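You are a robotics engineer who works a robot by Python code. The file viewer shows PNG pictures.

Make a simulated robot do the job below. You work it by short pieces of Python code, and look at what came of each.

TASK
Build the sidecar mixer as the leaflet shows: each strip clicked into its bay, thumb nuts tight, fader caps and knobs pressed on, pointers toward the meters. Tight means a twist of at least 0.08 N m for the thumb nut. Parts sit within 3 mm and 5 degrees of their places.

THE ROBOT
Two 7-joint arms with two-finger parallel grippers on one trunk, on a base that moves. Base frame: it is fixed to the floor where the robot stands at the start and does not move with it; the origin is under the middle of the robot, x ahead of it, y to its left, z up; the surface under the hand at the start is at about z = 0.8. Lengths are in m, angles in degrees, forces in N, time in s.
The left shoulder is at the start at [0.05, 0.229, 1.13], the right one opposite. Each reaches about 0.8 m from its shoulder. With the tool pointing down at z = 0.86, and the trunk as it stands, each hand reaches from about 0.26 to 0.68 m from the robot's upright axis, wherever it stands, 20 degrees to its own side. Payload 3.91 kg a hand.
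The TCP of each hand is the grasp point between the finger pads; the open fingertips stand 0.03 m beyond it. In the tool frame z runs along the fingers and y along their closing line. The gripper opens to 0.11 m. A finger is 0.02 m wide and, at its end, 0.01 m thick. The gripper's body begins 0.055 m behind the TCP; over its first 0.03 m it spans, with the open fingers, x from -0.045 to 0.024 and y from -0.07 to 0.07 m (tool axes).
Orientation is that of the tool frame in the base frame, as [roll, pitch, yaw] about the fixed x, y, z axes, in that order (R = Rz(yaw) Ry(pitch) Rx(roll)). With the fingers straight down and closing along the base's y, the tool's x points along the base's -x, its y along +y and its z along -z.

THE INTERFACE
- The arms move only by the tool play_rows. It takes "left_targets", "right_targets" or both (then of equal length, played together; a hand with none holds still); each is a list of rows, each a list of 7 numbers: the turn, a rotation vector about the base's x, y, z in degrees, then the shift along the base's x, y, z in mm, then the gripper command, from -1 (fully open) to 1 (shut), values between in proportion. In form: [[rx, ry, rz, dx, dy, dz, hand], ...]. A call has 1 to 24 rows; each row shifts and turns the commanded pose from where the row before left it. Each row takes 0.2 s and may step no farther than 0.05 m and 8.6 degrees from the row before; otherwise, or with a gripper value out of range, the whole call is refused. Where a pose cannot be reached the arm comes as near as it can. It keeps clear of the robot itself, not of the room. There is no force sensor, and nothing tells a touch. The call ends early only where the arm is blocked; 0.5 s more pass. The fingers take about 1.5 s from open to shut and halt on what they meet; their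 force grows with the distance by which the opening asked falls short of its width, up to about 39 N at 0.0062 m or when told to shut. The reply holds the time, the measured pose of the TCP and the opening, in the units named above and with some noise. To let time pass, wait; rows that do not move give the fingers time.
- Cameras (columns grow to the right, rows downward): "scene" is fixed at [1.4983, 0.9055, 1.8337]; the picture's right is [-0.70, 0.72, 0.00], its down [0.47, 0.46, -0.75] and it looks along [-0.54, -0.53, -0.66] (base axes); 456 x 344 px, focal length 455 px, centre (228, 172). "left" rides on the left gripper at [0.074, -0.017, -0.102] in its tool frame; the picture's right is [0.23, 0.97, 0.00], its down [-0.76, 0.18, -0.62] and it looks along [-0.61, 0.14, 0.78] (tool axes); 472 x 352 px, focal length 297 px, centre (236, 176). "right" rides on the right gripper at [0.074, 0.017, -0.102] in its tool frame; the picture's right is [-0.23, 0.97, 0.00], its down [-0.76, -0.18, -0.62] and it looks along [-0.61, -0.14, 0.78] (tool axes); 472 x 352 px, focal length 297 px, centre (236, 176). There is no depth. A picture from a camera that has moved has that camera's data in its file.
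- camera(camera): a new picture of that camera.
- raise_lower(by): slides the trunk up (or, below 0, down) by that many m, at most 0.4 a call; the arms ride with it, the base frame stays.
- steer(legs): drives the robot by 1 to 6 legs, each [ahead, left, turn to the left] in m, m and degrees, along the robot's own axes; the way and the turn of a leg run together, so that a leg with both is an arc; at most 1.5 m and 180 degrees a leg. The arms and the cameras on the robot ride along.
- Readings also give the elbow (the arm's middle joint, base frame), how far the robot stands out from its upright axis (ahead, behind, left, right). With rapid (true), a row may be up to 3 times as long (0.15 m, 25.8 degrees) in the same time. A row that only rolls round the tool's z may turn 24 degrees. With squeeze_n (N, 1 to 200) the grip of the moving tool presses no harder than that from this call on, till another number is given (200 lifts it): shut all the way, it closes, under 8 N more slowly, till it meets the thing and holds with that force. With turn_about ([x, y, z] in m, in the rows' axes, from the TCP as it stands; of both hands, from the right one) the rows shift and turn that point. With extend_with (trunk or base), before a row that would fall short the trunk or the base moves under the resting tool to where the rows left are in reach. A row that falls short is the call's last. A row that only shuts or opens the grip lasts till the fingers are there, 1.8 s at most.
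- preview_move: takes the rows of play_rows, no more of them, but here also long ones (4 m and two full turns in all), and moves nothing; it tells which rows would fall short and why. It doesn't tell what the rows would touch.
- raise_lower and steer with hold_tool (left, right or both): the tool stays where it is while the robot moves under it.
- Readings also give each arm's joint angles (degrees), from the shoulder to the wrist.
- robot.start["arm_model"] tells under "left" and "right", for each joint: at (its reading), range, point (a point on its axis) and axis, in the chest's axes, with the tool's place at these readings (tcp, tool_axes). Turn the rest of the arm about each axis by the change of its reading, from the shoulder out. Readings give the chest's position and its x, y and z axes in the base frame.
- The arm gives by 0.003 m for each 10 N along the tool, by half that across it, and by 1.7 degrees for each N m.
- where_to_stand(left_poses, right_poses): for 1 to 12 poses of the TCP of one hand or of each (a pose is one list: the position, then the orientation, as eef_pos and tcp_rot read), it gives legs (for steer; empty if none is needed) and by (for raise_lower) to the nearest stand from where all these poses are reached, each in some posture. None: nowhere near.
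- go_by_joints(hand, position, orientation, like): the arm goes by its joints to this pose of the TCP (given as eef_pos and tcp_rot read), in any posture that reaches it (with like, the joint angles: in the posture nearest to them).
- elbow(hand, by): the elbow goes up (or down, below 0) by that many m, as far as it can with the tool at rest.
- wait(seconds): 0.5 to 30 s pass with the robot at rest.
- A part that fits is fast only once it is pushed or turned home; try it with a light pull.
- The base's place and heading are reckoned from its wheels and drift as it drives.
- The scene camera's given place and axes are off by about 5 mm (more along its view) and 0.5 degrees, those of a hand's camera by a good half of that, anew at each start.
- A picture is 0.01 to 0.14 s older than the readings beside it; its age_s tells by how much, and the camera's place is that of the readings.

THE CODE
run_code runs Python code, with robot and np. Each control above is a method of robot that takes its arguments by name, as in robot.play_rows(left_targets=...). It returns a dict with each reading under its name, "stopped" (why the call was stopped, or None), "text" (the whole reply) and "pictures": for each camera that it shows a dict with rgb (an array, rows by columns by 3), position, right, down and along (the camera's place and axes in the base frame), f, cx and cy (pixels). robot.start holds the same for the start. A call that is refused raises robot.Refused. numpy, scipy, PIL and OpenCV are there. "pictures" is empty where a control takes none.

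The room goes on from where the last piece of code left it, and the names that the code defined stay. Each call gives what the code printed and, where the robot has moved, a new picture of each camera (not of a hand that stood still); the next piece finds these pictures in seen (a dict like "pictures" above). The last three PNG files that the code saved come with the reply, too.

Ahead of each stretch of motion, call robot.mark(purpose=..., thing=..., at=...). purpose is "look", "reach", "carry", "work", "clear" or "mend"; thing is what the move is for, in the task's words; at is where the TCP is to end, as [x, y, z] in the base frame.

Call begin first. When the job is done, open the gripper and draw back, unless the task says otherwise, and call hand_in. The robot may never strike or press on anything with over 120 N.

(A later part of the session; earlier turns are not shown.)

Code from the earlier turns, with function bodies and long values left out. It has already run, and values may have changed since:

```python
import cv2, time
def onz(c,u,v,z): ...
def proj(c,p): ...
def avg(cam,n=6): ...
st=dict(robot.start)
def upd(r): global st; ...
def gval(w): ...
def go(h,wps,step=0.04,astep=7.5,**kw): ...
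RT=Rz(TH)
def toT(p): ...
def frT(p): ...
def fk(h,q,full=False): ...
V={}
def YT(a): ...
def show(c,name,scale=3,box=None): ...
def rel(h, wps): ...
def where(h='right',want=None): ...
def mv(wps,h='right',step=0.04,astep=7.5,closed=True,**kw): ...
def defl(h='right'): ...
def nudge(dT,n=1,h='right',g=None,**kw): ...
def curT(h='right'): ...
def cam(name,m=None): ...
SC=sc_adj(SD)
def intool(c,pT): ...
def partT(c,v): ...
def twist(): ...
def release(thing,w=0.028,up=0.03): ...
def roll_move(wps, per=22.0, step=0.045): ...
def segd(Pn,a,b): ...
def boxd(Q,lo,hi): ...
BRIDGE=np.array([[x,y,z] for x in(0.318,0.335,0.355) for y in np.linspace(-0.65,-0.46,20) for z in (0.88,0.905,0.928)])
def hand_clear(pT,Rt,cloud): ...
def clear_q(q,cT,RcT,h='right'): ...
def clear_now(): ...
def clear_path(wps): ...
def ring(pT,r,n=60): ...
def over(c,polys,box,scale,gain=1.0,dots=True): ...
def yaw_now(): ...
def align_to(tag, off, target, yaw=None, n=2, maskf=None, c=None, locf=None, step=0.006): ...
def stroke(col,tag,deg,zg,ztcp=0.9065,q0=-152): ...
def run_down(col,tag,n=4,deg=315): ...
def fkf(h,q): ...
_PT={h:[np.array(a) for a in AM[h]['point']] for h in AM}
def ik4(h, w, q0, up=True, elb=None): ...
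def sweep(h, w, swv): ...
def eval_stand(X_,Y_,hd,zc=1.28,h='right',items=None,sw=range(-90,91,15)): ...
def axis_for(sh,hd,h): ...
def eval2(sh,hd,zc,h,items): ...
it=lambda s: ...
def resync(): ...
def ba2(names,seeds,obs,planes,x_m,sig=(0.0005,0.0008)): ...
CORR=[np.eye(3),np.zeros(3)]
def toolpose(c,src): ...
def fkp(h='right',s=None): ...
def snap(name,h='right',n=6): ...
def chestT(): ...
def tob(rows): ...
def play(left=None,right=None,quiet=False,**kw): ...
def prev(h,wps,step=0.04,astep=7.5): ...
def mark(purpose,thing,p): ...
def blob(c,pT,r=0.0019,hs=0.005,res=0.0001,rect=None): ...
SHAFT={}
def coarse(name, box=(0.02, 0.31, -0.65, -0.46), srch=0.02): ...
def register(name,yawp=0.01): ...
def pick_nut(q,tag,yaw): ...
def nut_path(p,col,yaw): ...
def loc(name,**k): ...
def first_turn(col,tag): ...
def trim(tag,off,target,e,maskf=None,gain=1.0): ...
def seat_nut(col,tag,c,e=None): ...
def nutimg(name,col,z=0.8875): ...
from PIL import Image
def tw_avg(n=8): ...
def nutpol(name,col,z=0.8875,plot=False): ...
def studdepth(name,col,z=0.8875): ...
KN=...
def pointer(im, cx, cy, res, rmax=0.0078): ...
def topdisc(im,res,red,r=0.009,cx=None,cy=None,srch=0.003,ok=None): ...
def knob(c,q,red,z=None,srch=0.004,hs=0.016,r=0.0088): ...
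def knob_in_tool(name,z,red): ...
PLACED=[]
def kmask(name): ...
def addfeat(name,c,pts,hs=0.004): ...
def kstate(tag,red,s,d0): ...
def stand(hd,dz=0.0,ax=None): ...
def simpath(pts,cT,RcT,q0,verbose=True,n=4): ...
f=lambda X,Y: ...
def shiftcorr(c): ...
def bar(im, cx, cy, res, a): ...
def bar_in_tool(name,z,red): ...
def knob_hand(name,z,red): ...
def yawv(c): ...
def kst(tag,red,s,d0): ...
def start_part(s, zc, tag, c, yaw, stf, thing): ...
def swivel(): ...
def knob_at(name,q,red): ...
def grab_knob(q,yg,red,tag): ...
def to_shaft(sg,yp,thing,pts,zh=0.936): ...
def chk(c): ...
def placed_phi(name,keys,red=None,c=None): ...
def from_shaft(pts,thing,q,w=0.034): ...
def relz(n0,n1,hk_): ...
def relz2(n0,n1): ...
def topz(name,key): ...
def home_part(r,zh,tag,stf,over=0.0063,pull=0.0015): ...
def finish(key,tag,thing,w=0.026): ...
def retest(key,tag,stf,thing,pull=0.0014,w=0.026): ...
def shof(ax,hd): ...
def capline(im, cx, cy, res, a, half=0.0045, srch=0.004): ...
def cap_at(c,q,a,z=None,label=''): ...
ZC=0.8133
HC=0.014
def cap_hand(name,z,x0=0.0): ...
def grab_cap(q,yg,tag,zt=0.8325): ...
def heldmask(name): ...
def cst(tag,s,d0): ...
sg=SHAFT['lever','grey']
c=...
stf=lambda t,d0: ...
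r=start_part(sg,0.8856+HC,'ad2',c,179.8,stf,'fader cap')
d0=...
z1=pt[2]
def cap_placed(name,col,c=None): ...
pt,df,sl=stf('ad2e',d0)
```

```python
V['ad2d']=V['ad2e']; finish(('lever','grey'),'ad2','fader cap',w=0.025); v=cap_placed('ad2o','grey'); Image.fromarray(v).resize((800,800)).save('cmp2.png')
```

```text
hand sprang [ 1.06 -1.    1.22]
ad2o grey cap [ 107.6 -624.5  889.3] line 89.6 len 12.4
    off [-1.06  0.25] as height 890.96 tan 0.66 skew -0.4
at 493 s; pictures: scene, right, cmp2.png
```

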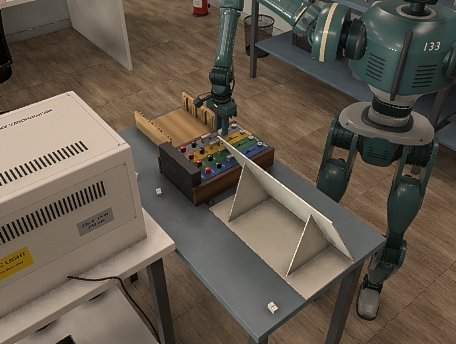

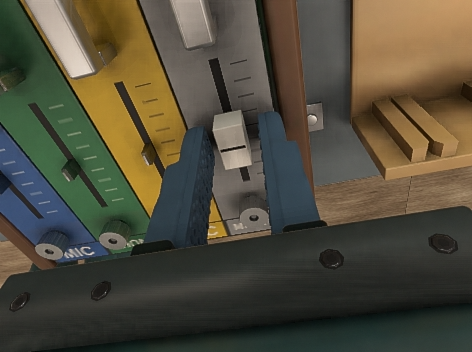

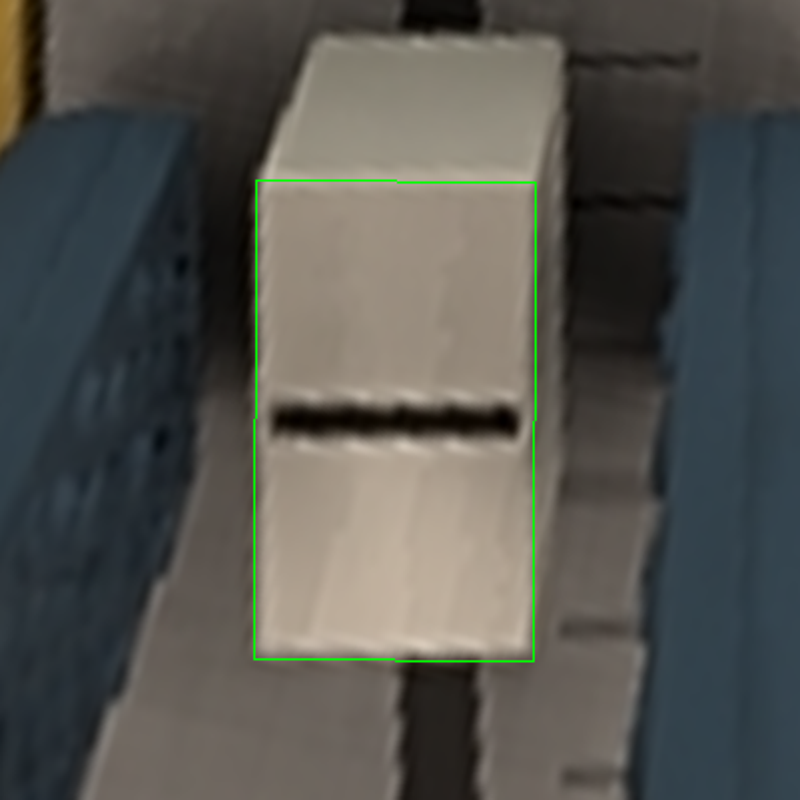

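```python
mark('reach','fader cap',frT((*KN['cap3'],0.8325))); p=curT()
pts=[(tuple(p+[0,0,0.03]),180),((0.16,-0.625,0.975),190),((0.315,-0.615,1.03),225)]
cT,RcT=chestT(); qq=simpath([(p,180)]+pts,cT,RcT,st['right_joint angles']); a0=cT[:2].copy()
for hd,dy in [(28.4,0),(34,0),(38,0),(42,0),(46,0),(55,0),(64,0),(64,0.045),(64,0.09)]:
    c1,R1=stand(hd); c1=c1+[0,dy,0]; print(hd,dy,np.round(R1@fk('right',qq)[0]+c1,3),clear_q(qq,c1,R1))
```

```text
[ 0.109 -0.626  0.911] 180 [ 23 117 -81 119 -90  31  33] e0.00  elb [-0.03 -0.69  1.36]
[ 0.109 -0.626  0.941] 180 [ 25 122 -80 122 -85  34  29] e0.00  elb [-0.05 -0.69  1.38]
[ 0.16  -0.625  0.975] 190 [ 29 121 -71 115 -77  46  13] e0.00  elb [-0.05 -0.69  1.37]
[ 0.315 -0.615  1.03 ] 225 [ 34  95 -43  83 -85  82 -26] e0.00 brid 59 elb [ 0.03 -0.69  1.26]
28.4 0 [ 0.315 -0.614  1.03 ] ({'body': 136, 'motor': 181, 'cam': 168, 'wrist': 167, 'fing': 160, 'fore': 216, 'upper': 358, 'bridge': 72}, array([ 0.0273, -0.6904,  1.2614]))
34 0 [ 0.349 -0.555  1.03 ] ({'body': 84, 'motor': 130, 'cam': 144, 'wrist': 121, 'fing': 108, 'fore': 179, 'upper': 321, 'bridge': 72}, array([ 0.0693, -0.6583,  1.2614]))
38 0 [ 0.369 -0.51   1.03 ] ({'body': 59, 'motor': 101, 'cam': 131, 'wrist': 96, 'fing': 81, 'fore': 161, 'upper': 293, 'bridge': 72}, array([ 0.0973, -0.6329,  1.2614]))
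42 0 [ 0.385 -0.464  1.03 ] ({'body': 48, 'motor': 85, 'cam': 127, 'wrist': 84, 'fing': 67, 'fore': 148, 'upper': 266, 'bridge': 72}, array([ 0.1234, -0.6056,  1.2614]))
46 0 [ 0.399 -0.417  1.03 ] ({'body': 48, 'motor': 77, 'cam': 136, 'wrist': 87, 'fing': 70, 'fore': 141, 'upper': 238, 'bridge': 86}, array([ 0.1475, -0.5765,  1.2614]))
55 0 [ 0.418 -0.309  1.03 ] ({'body': 64, 'motor': 94, 'cam': 150, 'wrist': 103, 'fing': 88, 'fore': 140, 'upper': 185, 'bridge': 168}, array([ 0.1941, -0.5055,  1.2614]))
64 0 [ 0.419 -0.199  1.03 ] ({'body': 67, 'motor': 101, 'cam': 146, 'wrist': 104, 'fing': 89, 'fore': 143, 'upper': 155, 'bridge': 266}, array([ 0.2289, -0.4281,  1.2614]))
64 0.045 [ 0.419 -0.154  1.03 ] ({'body': 67, 'motor': 101, 'cam': 146, 'wrist': 104, 'fing': 89, 'fore': 143, 'upper': 155, 'bridge': 309}, array([ 0.2289, -0.3831,  1.2614]))
64 0.09 [ 0.419 -0.109  1.03 ] ({'body': 67, 'motor': 101, 'cam': 146, 'wrist': 104, 'fing': 89, 'fore': 143, 'upper': 155, 'bridge': 350}, array([ 0.2289, -0.3381,  1.2614]))
at 493 s; pictures: none, as the robot has not moved
```

```python
w=[dict(p=frT(a),R=YT(y),astep=8.4,step=0.04) for a,y in pts]; w[0]['step']=0.015; w[1]['g']=gval(0.028); mv(w)
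qq=np.array(st['right_joint angles']); m=min(min(clear_q(qq,*stand(hd))[0].values()) for hd in range(29,65,2)); print(m)
if m>35:
    r=upd(robot.steer(legs=[[0,0,35.6],[0.081,0.041,0]])); resync(); print(r['stopped'],r['robot x, y, heading']); where(); clear_now(); print(swivel())
    cT,RcT=chestT(); print('chest',cT,'shoulder',RcT@_PT['right'][1]+cT); snap('s4'); show(V['s4'],'a.png',2)
```

```text
T mm [ 315.  -616.7 1028.4] yaw -135.16 tiltY 0.39 tiltX -0.08 open 28.0 q [ 30  95 -39  83 -84  82 -26] t 495.5 err [-0.  -1.7 -1.6] 
45
None [0.2434, 0.5056, 57.3]
T mm [ 419.2 -108.7 1028.9] yaw -99.70 tiltY 0.06 tiltX -0.24 open 28.0 q [ 30  95 -39  84 -84  81 -26] t 498.8 
clear mm {'body': 67, 'motor': 102, 'cam': 147, 'wrist': 104, 'fing': 90, 'fore': 143, 'upper': 155, 'bridge': 349} elbow [ 0.23  -0.338  1.262]
79.98485824606924
chest [-0.2786 -0.152   1.2411] shoulder [-0.0508 -0.2073  1.2411]
at 499 s; pictures: scene, right, left, a.png
```

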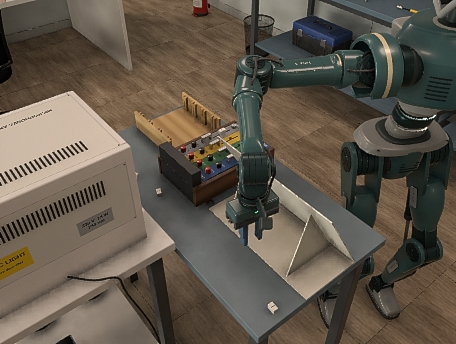

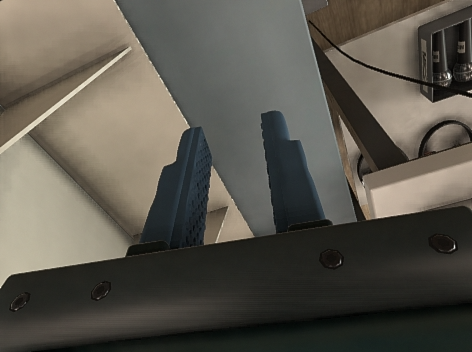

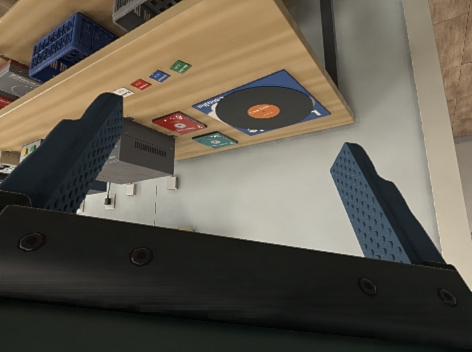

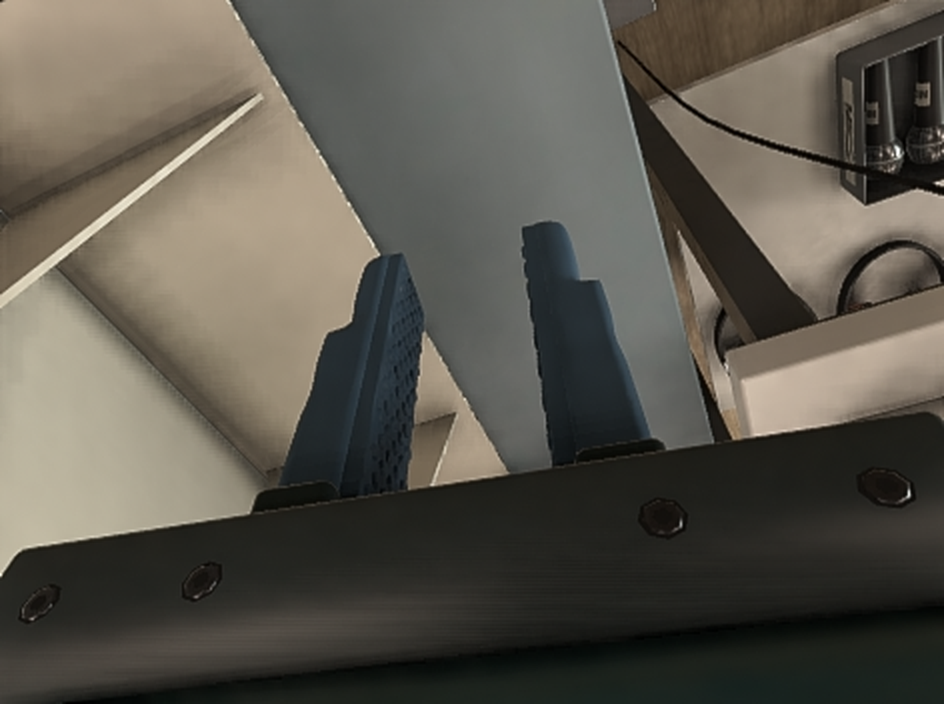

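```python
c=cam('s4'); g1=toT(onz(c,130.5,48,0.803)); g2=toT(onz(c,228,207,0.803)); print(g1,g2,toT(onz(c,150,58,0.803)))
e=(np.array([0.3128,-0.0835,0.803])-g1+np.array([0.3140,-0.3345,0.803])-g2)/2; print(e)
if np.abs(e).max()<0.012: CORR[1]=CORR[1]+RT@e; resync()
r=upd(robot.elbow(hand='right',by=0.04)); resync(); where(); print(swivel())
q=np.r_[KN['cap3'],ZC]; yg=266.5
cT,RcT=chestT(); qq=simpath([(curT(),260.3),((q[0]+0.003,q[1]-0.01,0.95),yg),((q[0],q[1],0.89),yg),((q[0],q[1],0.8325),yg)],cT,RcT,st['right_joint angles'])
```

```text
[ 0.3142 -0.077   0.803 ] [ 0.3137 -0.3287  0.803 ] [ 0.3272 -0.0936  0.803 ]
[-0.0005 -0.0061 -0.    ]
T mm [ 418.5 -114.5 1029.3] yaw -99.62 tiltY 0.05 tiltX -0.20 open 28.0 q [  3 102 -22  84 -75  73 -28] t 500.2 
67.77462637956341
[ 0.418 -0.115  1.029] 260.3 [  3 103 -22  84 -75  73 -28] e0.00 body 66 elb [ 0.23 -0.33  1.3 ]
[ 0.413 -0.042  0.95 ] 266.5 [-53 113  14  76 -63  56 -32] e0.00 body 61 elb [ 0.25 -0.24  1.3 ]
[ 0.41  -0.032  0.89 ] 266.5 [-66 127   2  70 -34  40 -45] e0.03 body 66 elb [ 0.25 -0.16  1.3 ]
[ 0.41  -0.032  0.832] 266.5 [-66 125   0  78 -39  28 -41] e3.93 body 40 wris 53 fing 51 fore 40 elb [ 0.25 -0.17  1.3 ]
at 500 s; pictures: scene
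```

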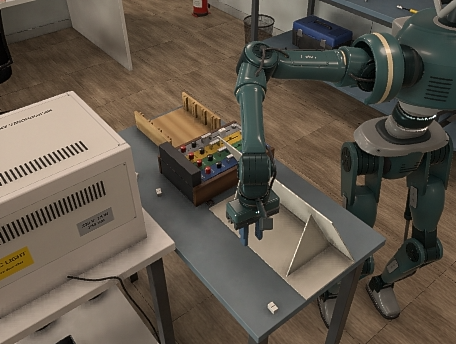

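```python
cT,RcT=chestT(); pts_=fk('right',st['right_joint angles'],True)[2]; wr=pts_[5]
for s in (68,75,80,85,90,95,100):
    print(s,[(np.round(x).astype(int).tolist(),round(float((RcT@fkf('right',np.r_[x,0,0,0])[2][3]+cT)[2]),3)) for x in sweep('right',wr,s)])
x=[x for x in sweep('right',wr,92) if x[0]>0][0]; q0=np.r_[x,-92,92,-25]
qq=simpath([(curT(),260.3),((q[0]+0.003,q[1]-0.008,0.98),yg),((q[0],q[1],0.93),yg)],cT,RcT,q0)
for z in (0.98,0.93):
    wr2=RcT.T@(np.array([q[0],q[1],z+0.19])-cT); print(z,[(s,np.round(x).astype(int).tolist(),round(float((RcT@fkf('right',np.r_[x,0,0,0])[2][3]+cT)[2]),3)) for s in (55,60,70,80,90,100) for x in sweep('right',wr2,s) if x[0]>0])
```

```text
68 [([3, 102, -22, 84], 1.3)]
75 [([14, 98, -27, 84], 1.278)]
80 [([30, 95, -40, 84], 1.262)]
85 [([69, 93, -74, 84], 1.246)]
90 [([-57, 86, 55, 84], 1.229), ([123, 94, -125, 84], 1.23)]
95 [([-31, 84, 33, 84], 1.213)]
100 [([-19, 81, 25, 84], 1.197)]
[ 0.418 -0.115  1.029] 260.3 [ 137   95 -137   84  -94   90  -26] e0.00 body 66 elb [ 0.23 -0.35  1.22]
[ 0.413 -0.04   0.98 ] 266.5 [ 121   77 -143   77  -78   70  -27] e0.00 body 60 elb [ 0.25 -0.27  1.27]
[ 0.41  -0.032  0.93 ] 266.5 [ 111   72 -143   74  -73   60  -28] e0.00 body 59 elb [ 0.26 -0.25  1.26]
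0.98 [(70, [115, 77, -135, 77], 1.264), (80, [88, 80, -101, 77], 1.235), (90, [55, 79, -60, 77], 1.205), (100, [35, 75, -33, 77], 1.175)]
0.93 [(60, [109, 73, -141, 74], 1.261), (70, [91, 76, -116, 74], 1.235), (80, [65, 77, -82, 74], 1.208), (90, [42, 75, -52, 74], 1.179), (100, [29, 71, -31, 74], 1.151)]
at 500 s; pictures: none, as the robot has not moved
```

```python
r=upd(robot.elbow(hand='right',by=-0.062)); resync(); where(); print(swivel(),st['right_elbow'])
cT,RcT=chestT(); qq=simpath([(curT(),260.3),((q[0]+0.003,q[1]-0.008,0.98),yg),((q[0],q[1],0.93),yg),((q[0],q[1],0.88),yg),((q[0],q[1],0.8325),yg)],cT,RcT,st['right_joint angles'])
if st['right_joint angles'][0]>55:
    mv([dict(p=frT((q[0]+0.003,q[1]-0.008,0.975)),R=YT(yg)),dict(p=frT((q[0],q[1],0.925)),R=YT(yg),step=0.03)]); clear_now(); print(swivel())
    cT,RcT=chestT(); qq=simpath([(curT(),yg),((q[0],q[1],0.88),yg),((q[0],q[1],0.8325),yg)],cT,RcT,st['right_joint angles'])
    snap('ae0h'); p,a,v=cap_at(cam('ae0h'),q,-3.5)
```

```text
T mm [ 418.7 -115.3 1027.2] yaw -99.73 tiltY 0.16 tiltX -0.31 open 28.0 q [ 51  94 -56  84 -87  85 -26] t 503.0 
84.15952955017127 [0.7245, 0.256, 1.2447]
[ 0.419 -0.115  1.027] 260.3 [ 51  94 -57  84 -87  84 -26] e0.00 body 66 elb [ 0.23 -0.35  1.24]
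[ 0.413 -0.04   0.98 ] 266.5 [ 52  80 -57  78 -95  85 -26] e0.00 body 60 elb [ 0.25 -0.29  1.2 ]
[ 0.41  -0.032  0.93 ] 266.5 [ 49  77 -59  75 -96  79 -26] e0.00 body 59 fore 59 elb [ 0.25 -0.28  1.18]
[ 0.41  -0.032  0.88 ] 266.5 [ 45  73 -61  70 -97  72 -27] e0.00 fore 29 uppe 57 elb [ 0.25 -0.27  1.16]
[ 0.41  -0.032  0.832] 266.5 [ 42  68 -62  64 -97  67 -30] e0.00 body 57 fing 64 fore 0 uppe 39 elb [ 0.24 -0.25  1.14]
at 503 s; pictures: scene
```

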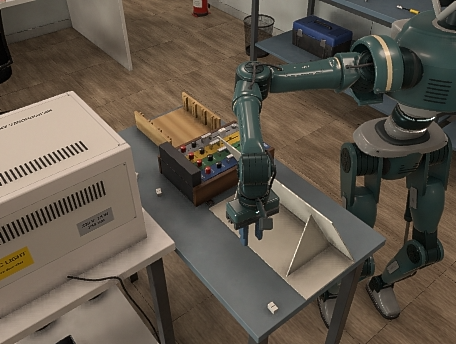

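```python
mv([dict(p=frT((q[0]+0.003,q[1]-0.008,0.985)),R=YT(yg)),dict(p=frT((q[0],q[1],0.945)),R=YT(yg),step=0.03)]); clear_now(); print(swivel())
by=1.258-st['right_elbow'][2]
if st['right_joint angles'][1]<84 and by>0.01:
    r=upd(robot.elbow(hand='right',by=float(round(by,3)))); resync(); where(); print(swivel(),st['right_elbow'])
cT,RcT=chestT(); qq=simpath([(curT(),yg),((q[0],q[1],0.88),yg),((q[0],q[1],0.8325),yg)],cT,RcT,st['right_joint angles'])
snap('ae0h'); p,a,v=cap_at(cam('ae0h'),q,-3.5)
```

```text
T mm [410.2 -30.2 947. ] yaw -93.38 tiltY -0.08 tiltX 0.10 open 28.0 q [ 47  76 -55  75 -97  80 -26] t 504.4 err [0.2 1.3 2. ] 
clear mm {'body': 60, 'motor': 96, 'cam': 124, 'wrist': 80, 'fing': 92, 'fore': 70, 'upper': 80, 'bridge': 394} elbow [ 0.247 -0.278  1.188]
89.81062699496988
T mm [409.9 -32.1 947. ] yaw -93.45 tiltY 0.05 tiltX 0.01 open 28.0 q [ 108   75 -134   75  -78   65  -27] t 506.7 
65.3482796244745 [0.762, 0.3371, 1.2572]
[ 0.41  -0.032  0.947] 266.5 [ 108   75 -134   75  -78   65  -27] e0.00 body 59 elb [ 0.25 -0.26  1.26]
[ 0.41  -0.032  0.88 ] 266.5 [  95   69 -135   69  -71   54  -30] e0.00 body 66 fore 58 elb [ 0.26 -0.23  1.24]
[ 0.41  -0.032  0.832] 266.5 [  85   64 -133   62  -65   48  -34] e0.00 body 57 fing 64 fore 34 elb [ 0.26 -0.2   1.22]
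 cap [408.9 -34.7 813.3] line -3.8 len 12.2
at 507 s; pictures: scene, right
```

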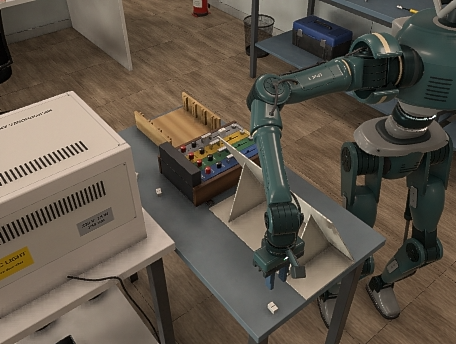

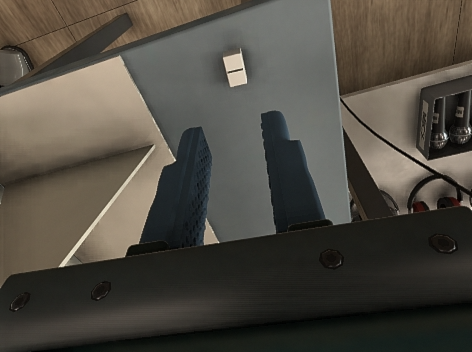

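```python
yg=a+270; mv([dict(p=frT((p[0],p[1],0.87)),R=YT(yg),step=0.03)]); o=clear_now()
snap('ae0h'); p,a,v=cap_at(cam('ae0h'),p,a)
if o['fore']>42:
    hk,sk=grab_cap(p,a+270,'ae0'); clear_now()
```

```text
T mm [407.  -32.7 869.8] yaw -93.91 tiltY 0.00 tiltX 0.07 open 28.0 q [  89   72 -125   70  -76   56  -28] t 508.3 err [-1.9  2.  -0.2] 
clear mm {'body': 64, 'motor': 95, 'cam': 134, 'wrist': 78, 'fing': 68, 'fore': 48, 'upper': 110, 'bridge': 383} elbow [ 0.258 -0.237  1.222]
 cap [409.1 -34.1 813.3] line -3.9 len 12.1
T mm [409.9 -35.2 833.2] yaw -93.87 tiltY -0.02 tiltX 0.05 open 28.0 q [  80   68 -121   64  -74   52  -31] t 509.5 err [ 0.8 -1.1  0.7] 
in hand [ 0.48  0.   20.04] skew -0.3 len 12.2 mid y -0.30 open 0.0131 z 0.8332 0.8334
clear mm {'body': 57, 'motor': 87, 'cam': 146, 'wrist': 88, 'fing': 63, 'fore': 30, 'upper': 91, 'bridge': 382} elbow [ 0.257 -0.222  1.202]
at 510 s; pictures: scene, right, cmp2.png
```

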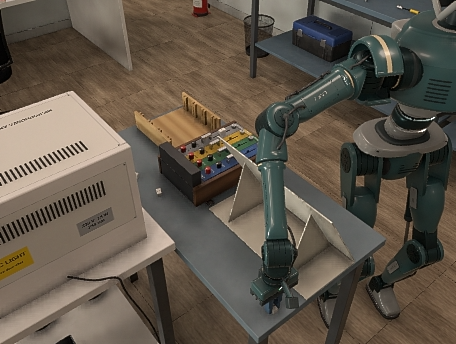

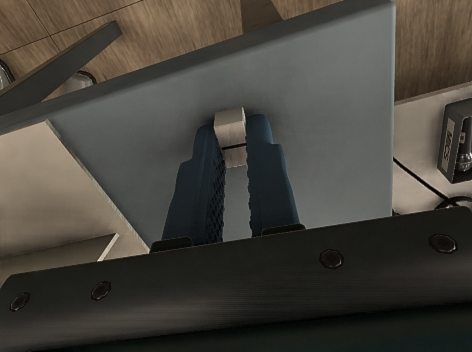

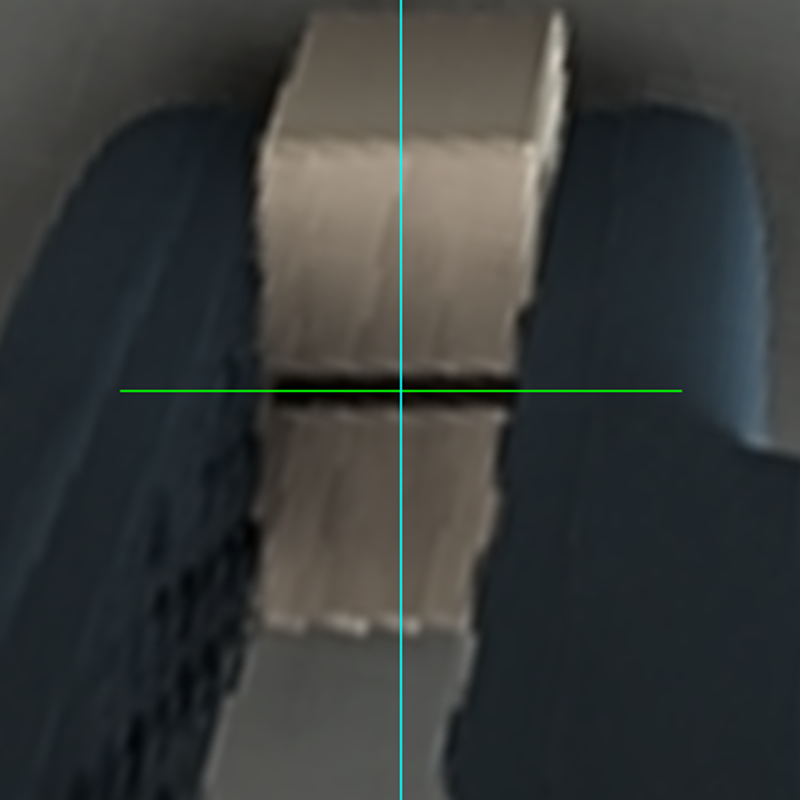

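```python
hk=np.array([0.00055,-0.00005,0.0200]); sg=SHAFT['lever','yellow']; mark('carry','fader cap',frT((sg[0],sg[1],0.91))); p=curT()
mv([dict(p=frT(p+[0.002,0,0.03]),step=0.02),dict(p=frT((0.425,-0.02,1.01)),R=YT(250))]); clear_now()
qq=np.array(st['right_joint angles']); cT,RcT=chestT(); m=999
for hd,dy in [(64,d) for d in np.arange(0,-0.44,-0.05)]+[(h,-0.43) for h in (64,58,52,45)]:
    c1,R1=stand(hd); c1=c1+[-0.006,dy,0]; o,el=clear_q(qq,c1,R1); m=min(m,min(o.values())); print(hd,round(dy,2),np.round(R1@fk('right',qq)[0]+c1,3),min(o.values()),end=' | ')
hd=np.radians(np.degrees(np.arctan2(RcT[1,0],RcT[0,0]))); d=np.array([-0.006,-0.425]); leg=[float(d@[np.cos(hd),np.sin(hd)]),float(d@[-np.sin(hd),np.cos(hd)]),0]; print(leg,m)
if m>40:
    r=upd(robot.steer(legs=[leg,[0,0,-19.0]])); resync(); print(r['stopped'],r['robot x, y, heading']); where(); clear_now()
    cT,RcT=chestT(); print('chest',cT,'shoulder',RcT@_PT['right'][1]+cT); snap('s5'); show(V['s5'],'a.png',2)
```

```text
T mm [ 426.3  -20.7 1009.9] yaw -109.63 tiltY -0.08 tiltX 0.13 open 13.1 q [ 102   77 -112   72  -84   81  -12] t 512.0 err [ 1.3 -0.7 -0.1] 
clear mm {'body': 71, 'motor': 100, 'cam': 153, 'wrist': 104, 'fing': 97, 'fore': 131, 'upper': 134, 'bridge': 420} elbow [ 0.255 -0.264  1.246]
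64 0.0 [ 0.421 -0.021  1.01 ] 65 | 64 -0.05 [ 0.421 -0.071  1.01 ] 65 | 64 -0.1 [ 0.421 -0.121  1.01 ] 65 | 64 -0.15 [ 0.421 -0.171  1.01 ] 65 | 64 -0.2 [ 0.421 -0.221  1.01 ] 65 | 64 -0.25 [ 0.421 -0.271  1.01 ] 65 | 64 -0.3 [ 0.421 -0.321  1.01 ] 65 | 64 -0.35 [ 0.421 -0.371  1.01 ] 65 | 64 -0.4 [ 0.421 -0.421  1.01 ] 65 | 64 -0.43 [ 0.421 -0.451  1.01 ] 59 | 58 -0.43 [ 0.431 -0.526  1.01 ] 63 | 52 -0.43 [ 0.433 -0.601  1.01 ] 65 | 45 -0.43 [ 0.426 -0.688  1.01 ] 66 | [-0.3847427509390399, -0.18064887378519656, 0] 59
None [0.1893, 0.0804, 38.1]
T mm [ 426.3 -675.6 1009.8] yaw -128.89 tiltY -0.04 tiltX -0.06 open 13.1 q [ 102   77 -112   72  -84   81  -11] t 516.0 
clear mm {'body': 225, 'motor': 270, 'cam': 272, 'wrist': 255, 'fing': 252, 'fore': 287, 'upper': 415, 'bridge': 62} elbow [ 0.186 -0.851  1.246]
chest [-0.2859 -0.5785  1.236 ] shoulder [-0.0881 -0.7042  1.236 ]
at 516 s; pictures: scene, right, left, a.png
```

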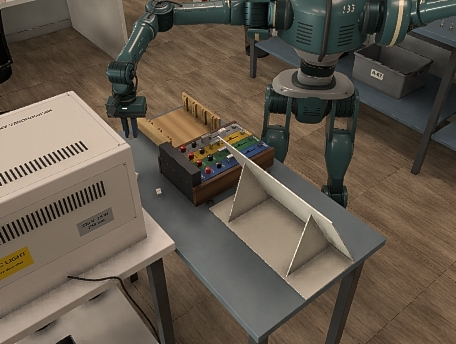

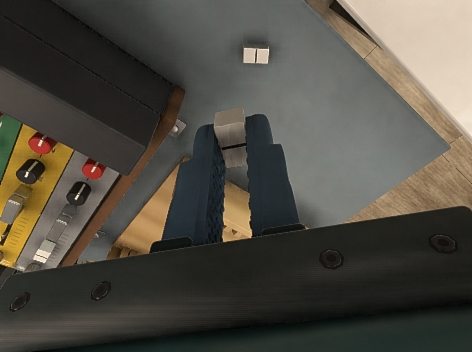

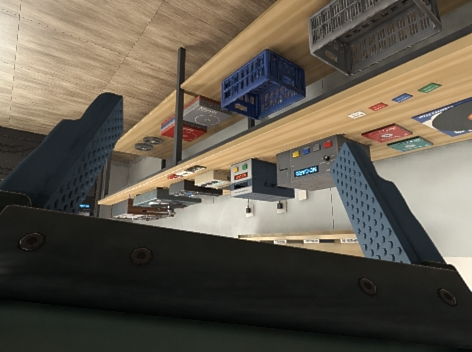

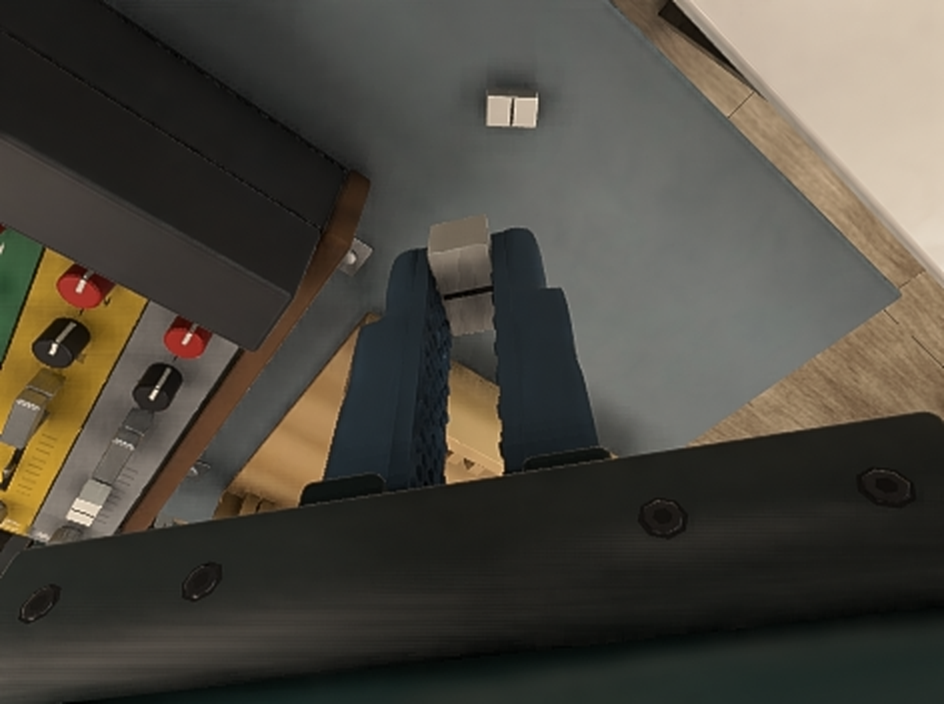

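```python
c=cam('s5'); q2=toT(onz(c,256,55.5,ZC)); p2,a2,_=cap_at(c,q2,36); e=np.r_[0.428,-0.6987,ZC]-p2; print(e)
if np.abs(e).max()<0.025: CORR[1]=CORR[1]+RT@e; resync()
pts=[((0.30,-0.64,0.99),210),((0.15,-0.585,0.965),185),((sg[0],sg[1],0.937),180)]
cT,RcT=chestT(); simpath([(curT(),231)]+pts+[((sg[0],sg[1],0.909),180)],cT,RcT,st['right_joint angles'])
w=[dict(p=frT(a),R=YT(y),astep=8.4,step=0.045) for a,y in pts]; w[-1]['step']=0.02
if prev('right',rel('right',w)):
    mv(w); snap('ae1'); V['ae1']['mask']=kmask('ae1'); register('ae1'); V['ae1']['mask']=kmask('ae1'); c=loc('ae1'); print(np.round((partT(c,hk)-sg)*1000,1)); print(cap_hand('ae1',hk[2])[:4])
```

```text
cap [ 430.6 -698.   813.3] line 36.2 len 12.8
[-0.0026 -0.0007  0.    ]
[ 0.424 -0.676  1.01 ] 231 [ 101   77 -112   72  -84   81  -11] e0.00 brid 61 elb [ 0.18 -0.85  1.25]
[ 0.3  -0.64  0.99] 210 [ 102   87 -113  106  -92   79   34] e0.00 brid 32 elb [ 0.15 -0.9   1.24]
[ 0.15  -0.585  0.965] 185 [  97   82 -116  133 -103   75   93] e0.00 brid 39 elb [ 0.17 -0.87  1.23]
[ 0.109 -0.578  0.937] 180 [  92   77 -119  137 -111   71  109] e0.00  elb [ 0.18 -0.85  1.23]
[ 0.109 -0.578  0.909] 180 [  88   74 -121  134 -115   67  111] e0.00  elb [ 0.19 -0.84  1.22]
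10 every row is in reach
T mm [ 108.6 -578.5  937. ] yaw -179.99 tiltY -0.09 tiltX -0.05 open 13.1 q [  86   77 -114  137 -112   72  109] t 518.3 err [-0.4 -0.  -0. ] 
coarse [-0.3292  3.5952  0.    ]
ae1 17 T [ 108.2 -574.9  936.8] d [-0.4  3.6 -0.2] [-0.06  0.01 -0.29] res px 0.13
ae1 17 T [ 108.2 -574.9  936.8] d [-0.4  3.6 -0.2] [-0.05  0.01 -0.29] res px 0.14
chest in table frame [-0.2881 -0.5733  1.2404] heading 44.94
ae1 17 T [ 108.2 -574.9  936.8] d [-0.   0.  -0.2] [-0.05  0.01 -0.  ] res px 0.14
[-0.2  3.6 31.2]
(array([0.0006, 0.    , 0.02  ]), np.float64(0.018201270296046346), np.float64(0.012199999999999926), np.float64(-0.0002999997936460573))
at 518 s; pictures: scene, right
```

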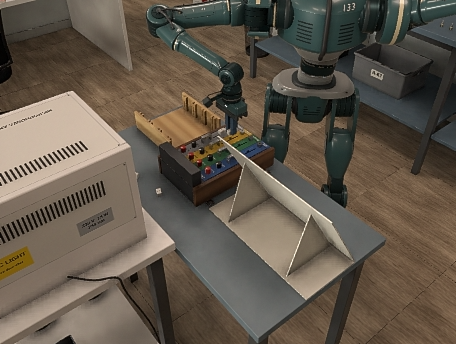

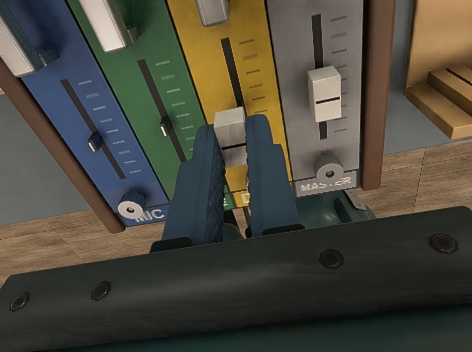

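```python
def home_cap(r,tag,col,stf,over=0.0065,pull=0.0022,zh=0.8893):
    pt,df,d0=r; zc=pt[2]-df[2]/2
    nudge((0,0,zh-over-zc),4); pt,df,sl=stf(tag+'c',d0); z1=pt[2]
    if abs(z1-zh)>0.0012 or np.abs(sl).max()>0.0006: return False
    nudge((0,0,z1+pull-(zh-over)),5); pt,df,sl=stf(tag+'d',d0); print('  rise %.2f'%((pt[2]-z1)*1000))
    if pt[2]-z1>0.0011: return False
    finish(('lever',col),tag,'fader cap',w=0.025)
    for n in 'cdo': cap_placed(tag+n,col)
    return True
stf=lambda t,d0: cst(t,sg,d0)
r=start_part(sg,0.8856+HC,'ae2',c,180.0,stf,'fader cap')
if r: print(home_cap(r,'ae2','yellow',stf))
```

```text
ae2a n 16 err mm [-0.27  0.48  0.97] T mm [ 108.1 -577.8  922.1] yaw 179.74 tiltY 0.05 tiltX -0.03 open 13.1 q [  84   76 -115  136 -114   70  109] t 519.3 
  trim 16 [-0.28  0.45  0.98]
ae2b n 16 top z 897.1 off [-0.5 -0.6] in hand 0.05 skew -0.0 defl [-0.3 -1.4  1.2] 
ae2c n 16 top z 888.9 off [-0.5 -0.7] in hand 0.05 skew 0.0 defl [-0.7 -1.1  7.2] 
ae2d n 16 top z 889.5 off [-0.8 -0.4] in hand 0.04 skew 0.0 defl [-0.6 -0.6 -0.6] 
  rise 0.65
  hand sprang [ 2.37 -0.61  0.21]
ae2c yellow cap [ 108.8 -579.   889.3] line 90.3 len 12.2
    off [-0.22 -0.5 ] as height 889.44 tan 0.65 skew 0.3
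ae2d yellow cap [ 108.1 -578.6  889.3] line 90.2 len 12.2
    off [-0.87 -0.1 ] as height 890.57 tan 0.65 skew 0.2
ae2o yellow cap [ 107.8 -578.5  889.3] line 89.8 len 12.3
    off [-1.22  0.  ] as height 891.06 tan 0.67 skew -0.2
True
at 523 s; pictures: scene, right
```

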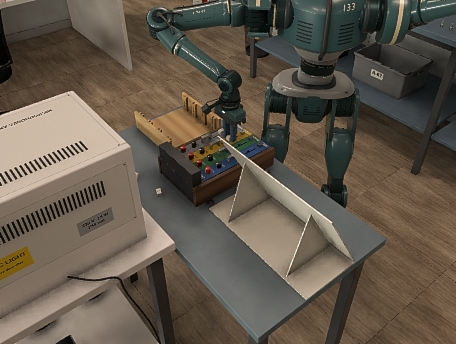

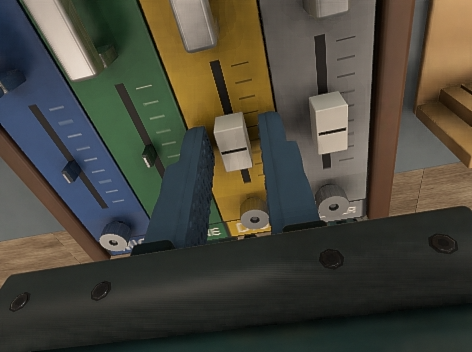

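```python
KN['cap2']=(0.428,-0.6987); q=np.r_[KN['cap2'],ZC]; yg=126.0
w=from_shaft([((0.15,-0.60,0.962),175),((0.30,-0.68,0.975),150),((0.415,-0.702,0.95),130),((q[0],q[1],0.87),yg)],'fader cap',q,w=0.028)
cT,RcT=chestT(); simpath([((q[0],q[1],0.87),yg),((q[0],q[1],0.8325),yg)],cT,RcT,[75,70,-110,65,-80,60,95])
for x in w: x['astep']=8.4
if prev('right',rel('right',w)):
    mv(w); clear_now(); snap('af0h'); p,a,v=cap_at(cam('af0h'),q,36)
```

```text
[ 0.11  -0.58   0.911] 179.9 [  82   76 -116  134 -116   68  109] e0.00  elb [ 0.18 -0.85  1.22]
[ 0.109 -0.58   0.939] 179.9 [  85   78 -113  137 -112   72  108] e0.00  elb [ 0.18 -0.86  1.23]
[ 0.15  -0.6    0.962] 175.0 [  89   86 -110  134 -105   75  100] e0.00  elb [ 0.15 -0.89  1.23]
[ 0.3   -0.68   0.975] 150.0 [  93   93 -107  106  -94   76   88] e0.00 brid 17 elb [ 0.13 -0.92  1.24]
[ 0.415 -0.702  0.95 ] 130.0 [  89   79 -108   72  -84   71   87] e0.00 brid 11 elb [ 0.18 -0.86  1.23]
[ 0.428 -0.699  0.87 ] 126.0 [  77   70 -110   59  -76   60   85] e0.00 brid 37 elb [ 0.19 -0.82  1.21]
[ 0.428 -0.699  0.87 ] 126.0 [  75   70 -108   59  -77   60   85] e0.00 brid 37 elb [ 0.19 -0.82  1.2 ]
[ 0.428 -0.699  0.832] 126.0 [  69   66 -108   53  -73   56   82] e0.00 brid 37 elb [ 0.2  -0.8   1.19]
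14 every row is in reach
T mm [ 425.6 -697.8  869.7] yaw 126.07 tiltY -0.17 tiltX 0.10 open 28.2 q [  80   70 -114   60  -75   59   86] t 526.7 err [-2.4  0.9 -0.3] 
clear mm {'body': 298, 'motor': 279, 'cam': 345, 'wrist': 270, 'fing': 324, 'fore': 275, 'upper': 383, 'bridge': 34} elbow [ 0.193 -0.818  1.209]
 cap [ 427.1 -697.1  813.3] line 35.4 len 12.0
at 527 s; pictures: scene, right
```

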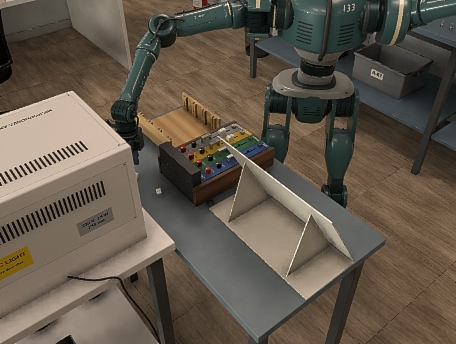

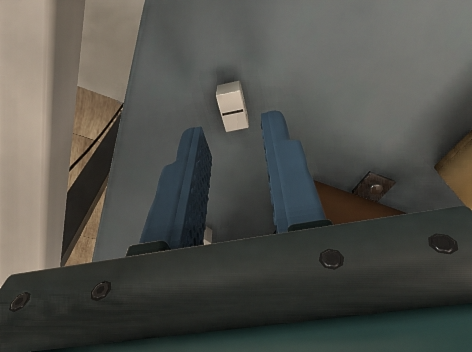

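```python
hk,sk=grab_cap(p,a+90,'af0'); clear_now(); hk=hk+[0.00007,-0.00005,0]
sg=SHAFT['lever','blue']; mark('carry','fader cap',frT((sg[0],sg[1],0.91))); p=curT()
pts=[(tuple(p+[0,-0.001,0.03]),125.4),((0.415,-0.708,0.96),130),((0.30,-0.675,0.985),150),((0.14,-0.52,0.962),176),((sg[0],sg[1],0.93),180)]
cT,RcT=chestT(); simpath([(p,125.4)]+pts+[((sg[0],sg[1],0.909),180)],cT,RcT,st['right_joint angles'])
w=[dict(p=frT(a),R=YT(y),astep=8.4,step=0.045) for a,y in pts]; w[0]['step']=0.02; w[-1]['step']=0.02
if 0.012<st['right_opening']<0.0145 and prev('right',rel('right',w)):
    mv(w); clear_now(); snap('af1'); V['af1']['mask']=kmask('af1'); c=loc('af1',prior=0.002); print(np.round((partT(c,hk)-sg)*1000,1)); print(cap_hand('af1',hk[2])[:4])
```

```text
T mm [ 429.2 -697.1  831.8] yaw 125.62 tiltY 0.10 tiltX -0.18 open 28.2 q [  73   65 -113   53  -70   55   82] t 527.9 err [ 2.1  0.  -0.7] 
in hand [-1.94  0.   18.51] skew -1.0 len 11.5 mid y -0.65 open 0.0129 z 0.8318 0.8318
clear mm {'body': 312, 'motor': 291, 'cam': 354, 'wrist': 273, 'fing': 338, 'fore': 276, 'upper': 357, 'bridge': 35} elbow [ 0.199 -0.796  1.187]
[ 0.429 -0.697  0.832] 125.4 [  73   65 -113   53  -70   55   82] e0.00 brid 36 elb [ 0.2  -0.8   1.19]
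[ 0.429 -0.698  0.862] 125.4 [  78   69 -113   58  -74   59   85] e0.00 brid 36 elb [ 0.2  -0.81  1.2 ]
[ 0.415 -0.708  0.96 ] 130 [  92   80 -110   73  -84   73   87] e0.00 brid 40 elb [ 0.17 -0.86  1.23]
[ 0.3   -0.675  0.985] 150 [  96   93 -107  106  -94   79   89] e0.00 brid 21 elb [ 0.13 -0.92  1.23]
[ 0.14  -0.52   0.962] 176 [  91   68 -109  127 -102   75  110] e0.00 brid 38 elb [ 0.2  -0.8   1.23]
[ 0.109 -0.486  0.93 ] 180 [  86   58 -111  125 -106   72  116] e0.00 fing 66 elb [ 0.21 -0.75  1.22]
[ 0.109 -0.486  0.909] 180 [  83   57 -112  123 -109   70  116] e0.00 fing 57 elb [ 0.21 -0.75  1.21]
16 every row is in reach
T mm [ 108.3 -487.4  930.7] yaw 179.74 tiltY 0.08 tiltX 0.26 open 12.9 q [  87   58 -112  126 -106   71  116] t 532.4 err [-0.7 -0.9  0.7] 
clear mm {'body': 94, 'motor': 125, 'cam': 82, 'wrist': 112, 'fing': 68, 'fore': 161, 'upper': 325, 'bridge': 140} elbow [ 0.214 -0.751  1.221]
af1 12 T [ 108.7 -486.9  931. ] d [0.4 0.5 0.3] [-0.02  0.01 -0.01] res px 0.12
[-2.2 -0.2 26.9]
(array([-0.0019,  0.    ,  0.0185]), np.float64(-0.43774144798445036), np.float64(0.01159999999999993), np.float64(-0.0007000104202439898))
at 532 s; pictures: scene, right, cmp2.png
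```

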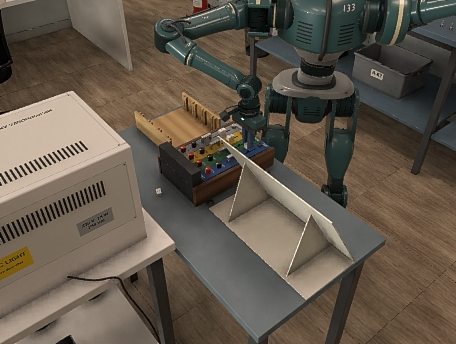

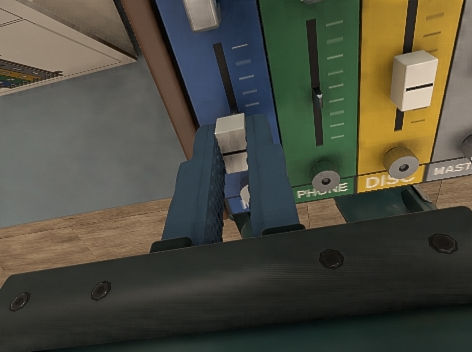

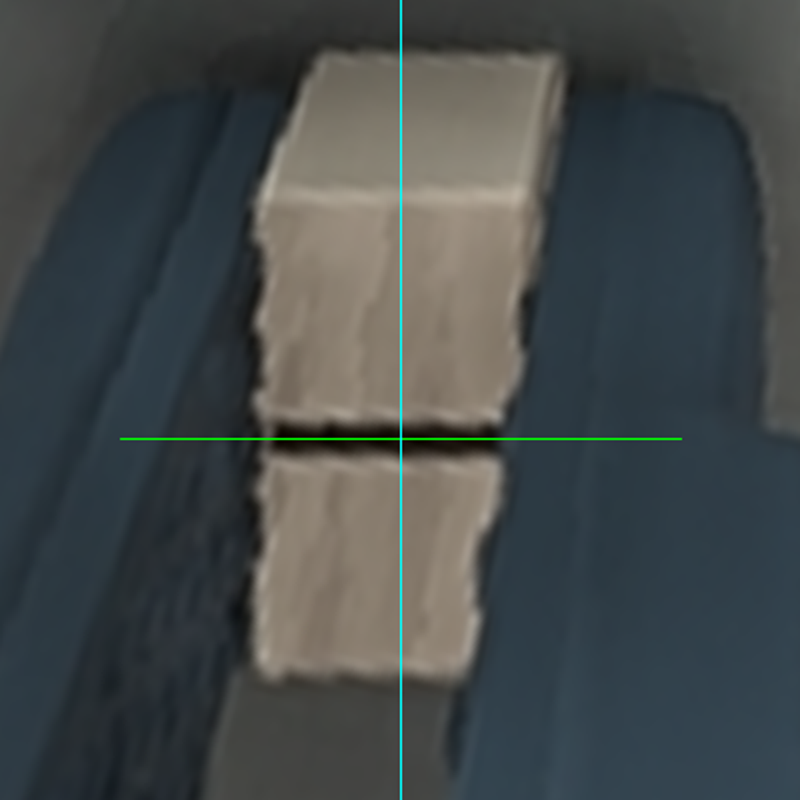

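```python
stf=lambda t,d0: cst(t,sg,d0)
r=start_part(sg,0.8856+HC,'af2',c,180.2,stf,'fader cap')
if r: print(home_cap(r,'af2','blue',stf))
```

```text
af2a n 12 err mm [ 0.48  0.18 -0.16] T mm [ 110.6 -486.5  919.4] yaw -179.75 tiltY -0.36 tiltX -0.02 open 12.9 q [  86   57 -112  124 -108   70  116] t 533.1 
af2b n 10 top z 896.8 off [-0.1  0.4] in hand -0.08 skew -0.4 defl [-0.   0.3 -0.1] 
af2c n 10 top z 889.8 off [-0.4  0.2] in hand -0.08 skew -0.2 defl [-0.8 -0.2  8.1] 
af2d n 10 top z 889.8 off [-0.4  0.1] in hand -0.11 skew 0.1 defl [-0.4  0.2 -1.4] 
  rise -0.00
  hand sprang [ 0.79  0.94 -0.09]
af2c blue cap [ 108.2 -485.7  889.3] line 89.8 len 11.7
    off [-0.85  0.8 ] as height 890.82 tan 0.66 skew -0.2
af2d blue cap [ 108.1 -485.7  889.3] line 90.2 len 11.6
    off [-0.85  0.8 ] as height 890.82 tan 0.67 skew 0.2
af2o blue cap [ 108.1 -486.2  889.3] line 90.4 len 12.3
    off [-0.88  0.3 ] as height 890.68 tan 0.67 skew 0.4
True
at 537 s; pictures: scene, right
```

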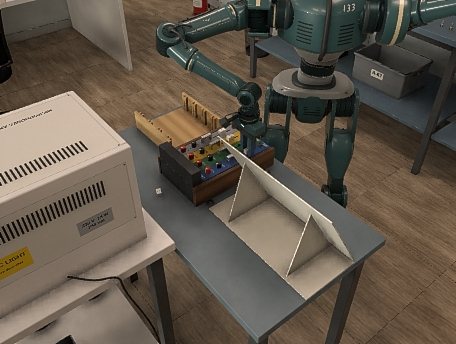

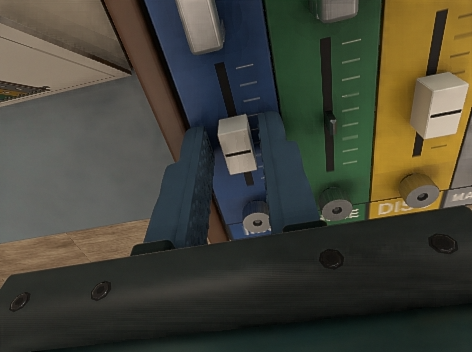

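```python
PLACED.remove(('lever','blue')); mark('work','fader cap',frT(curT()))
nudge((0,-0.0007,0),1); go('right',[dict(g=1.0,n=1)],quiet=True); d0=defl(); p0,_,_=stf('af3c',d0); cap_placed('af3c','blue')
nudge((0,0,0.0017),3); p1,df,_=stf('af3d',d0); cap_placed('af3d','blue'); print('rise %.2f'%((p1[2]-p0[2])*1000))
if p1[2]-p0[2]<0.0005: finish(('lever','blue'),'af3','fader cap',w=0.025); cap_placed('af3o','blue')
```

```text
af3c n 10 top z 891.2 off [-0.5  0. ] in hand 0.86 skew 0.6 defl [0. 0. 0.] 
af3c blue cap [ 108.1 -485.8  889.3] line 90.4 len 11.6
    off [-0.88  0.7 ] as height 890.83 tan 0.66 skew 0.4
af3d n 10 top z 891.1 off [-0.5  0. ] in hand 0.86 skew 0.7 defl [-0.2  0.1 -1.7] 
af3d blue cap [ 108.2 -485.8  889.3] line 90.4 len 11.5
    off [-0.83  0.7 ] as height 890.76 tan 0.66 skew 0.4
rise -0.13
  hand sprang [1.54 0.73 1.02]
af3o blue cap [ 108.1 -486.3  889.3] line 90.1 len 12.2
    off [-0.85  0.2 ] as height 890.61 tan 0.67 skew 0.1
at 539 s; pictures: scene
```

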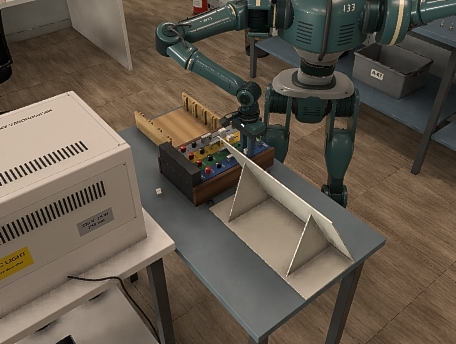

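```python
c5=cam('s5'); sh_=RT@np.array([-0.0026-0.0004,-0.0007+0.0036,0]); c5=dict(c5); 
p2,_,_=cap_at(c5,(0.4306,-0.698),36); c5['position']=c5['position']+RT@(np.r_[0.4275,-0.6975,ZC]-p2)
c1=loc('s1',srch=0.006,prior=0.01,yawp=0.005,thr=0.7,verbose=False)
print(BRIDGE.min(0),BRIDGE.max(0))
def draw(c,segs,name,scale=3):
    im=cv2.resize(np.asarray(c['rgb']).astype(np.uint8),None,fx=scale,fy=scale,interpolation=cv2.INTER_CUBIC); im=np.clip(im*1.5,0,255).astype(np.uint8).copy()
    for a,b,col in segs:
        P_=np.array([frT(np.array(a)+(np.array(b)-a)*t) for t in np.linspace(0,1,40)]); P_=P_[(P_-c['position'])@c['along']>0.02]
        for u in (proj(c,P_)+0.5)*scale-0.5: cv2.circle(im,(int(u[0]),int(u[1])),1,col,-1)
    Image.fromarray(im).save(name)
segs=[((0.355,-0.65,0.928),(0.355,-0.462,0.928),(0,255,0)),((0.317,-0.65,0.928),(0.317,-0.462,0.928),(0,255,0)),((0.355,-0.65,0.7993),(0.355,-0.462,0.7993),(255,255,0)),((0.355,-0.65,0.7993),(0.355,-0.65,0.928),(255,255,0)),((0.515,-0.8,0.86),(0.515,-0.33,0.86),(255,0,0)),((0.565,-0.8,0.86),(0.565,-0.4,0.86),(255,0,255)),((0.4884,-0.9,0.7993),(0.4884,-0.3,0.7993),(0,255,255))]
draw(c5,segs,'a.png'); draw(c1,segs,'b.png')
sc=avg('scene'); sc=dict(SC,rgb=sc['rgb']) if isinstance(sc,dict) else dict(SC,rgb=sc)
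draw(sc,segs+[((0.565,-0.4,0.86),(0.565,-0.4,1.2),(255,0,255)),((0.565,-0.8,1.16),(0.565,-0.4,1.16),(255,0,255))],'cmp2.png')
```

```text
cap [ 430.6 -697.9  813.3] line 36.2 len 12.8
[ 0.318 -0.65   0.88 ] [ 0.355 -0.46   0.928]
at 539 s; pictures: a.png, b.png, cmp2.png
```

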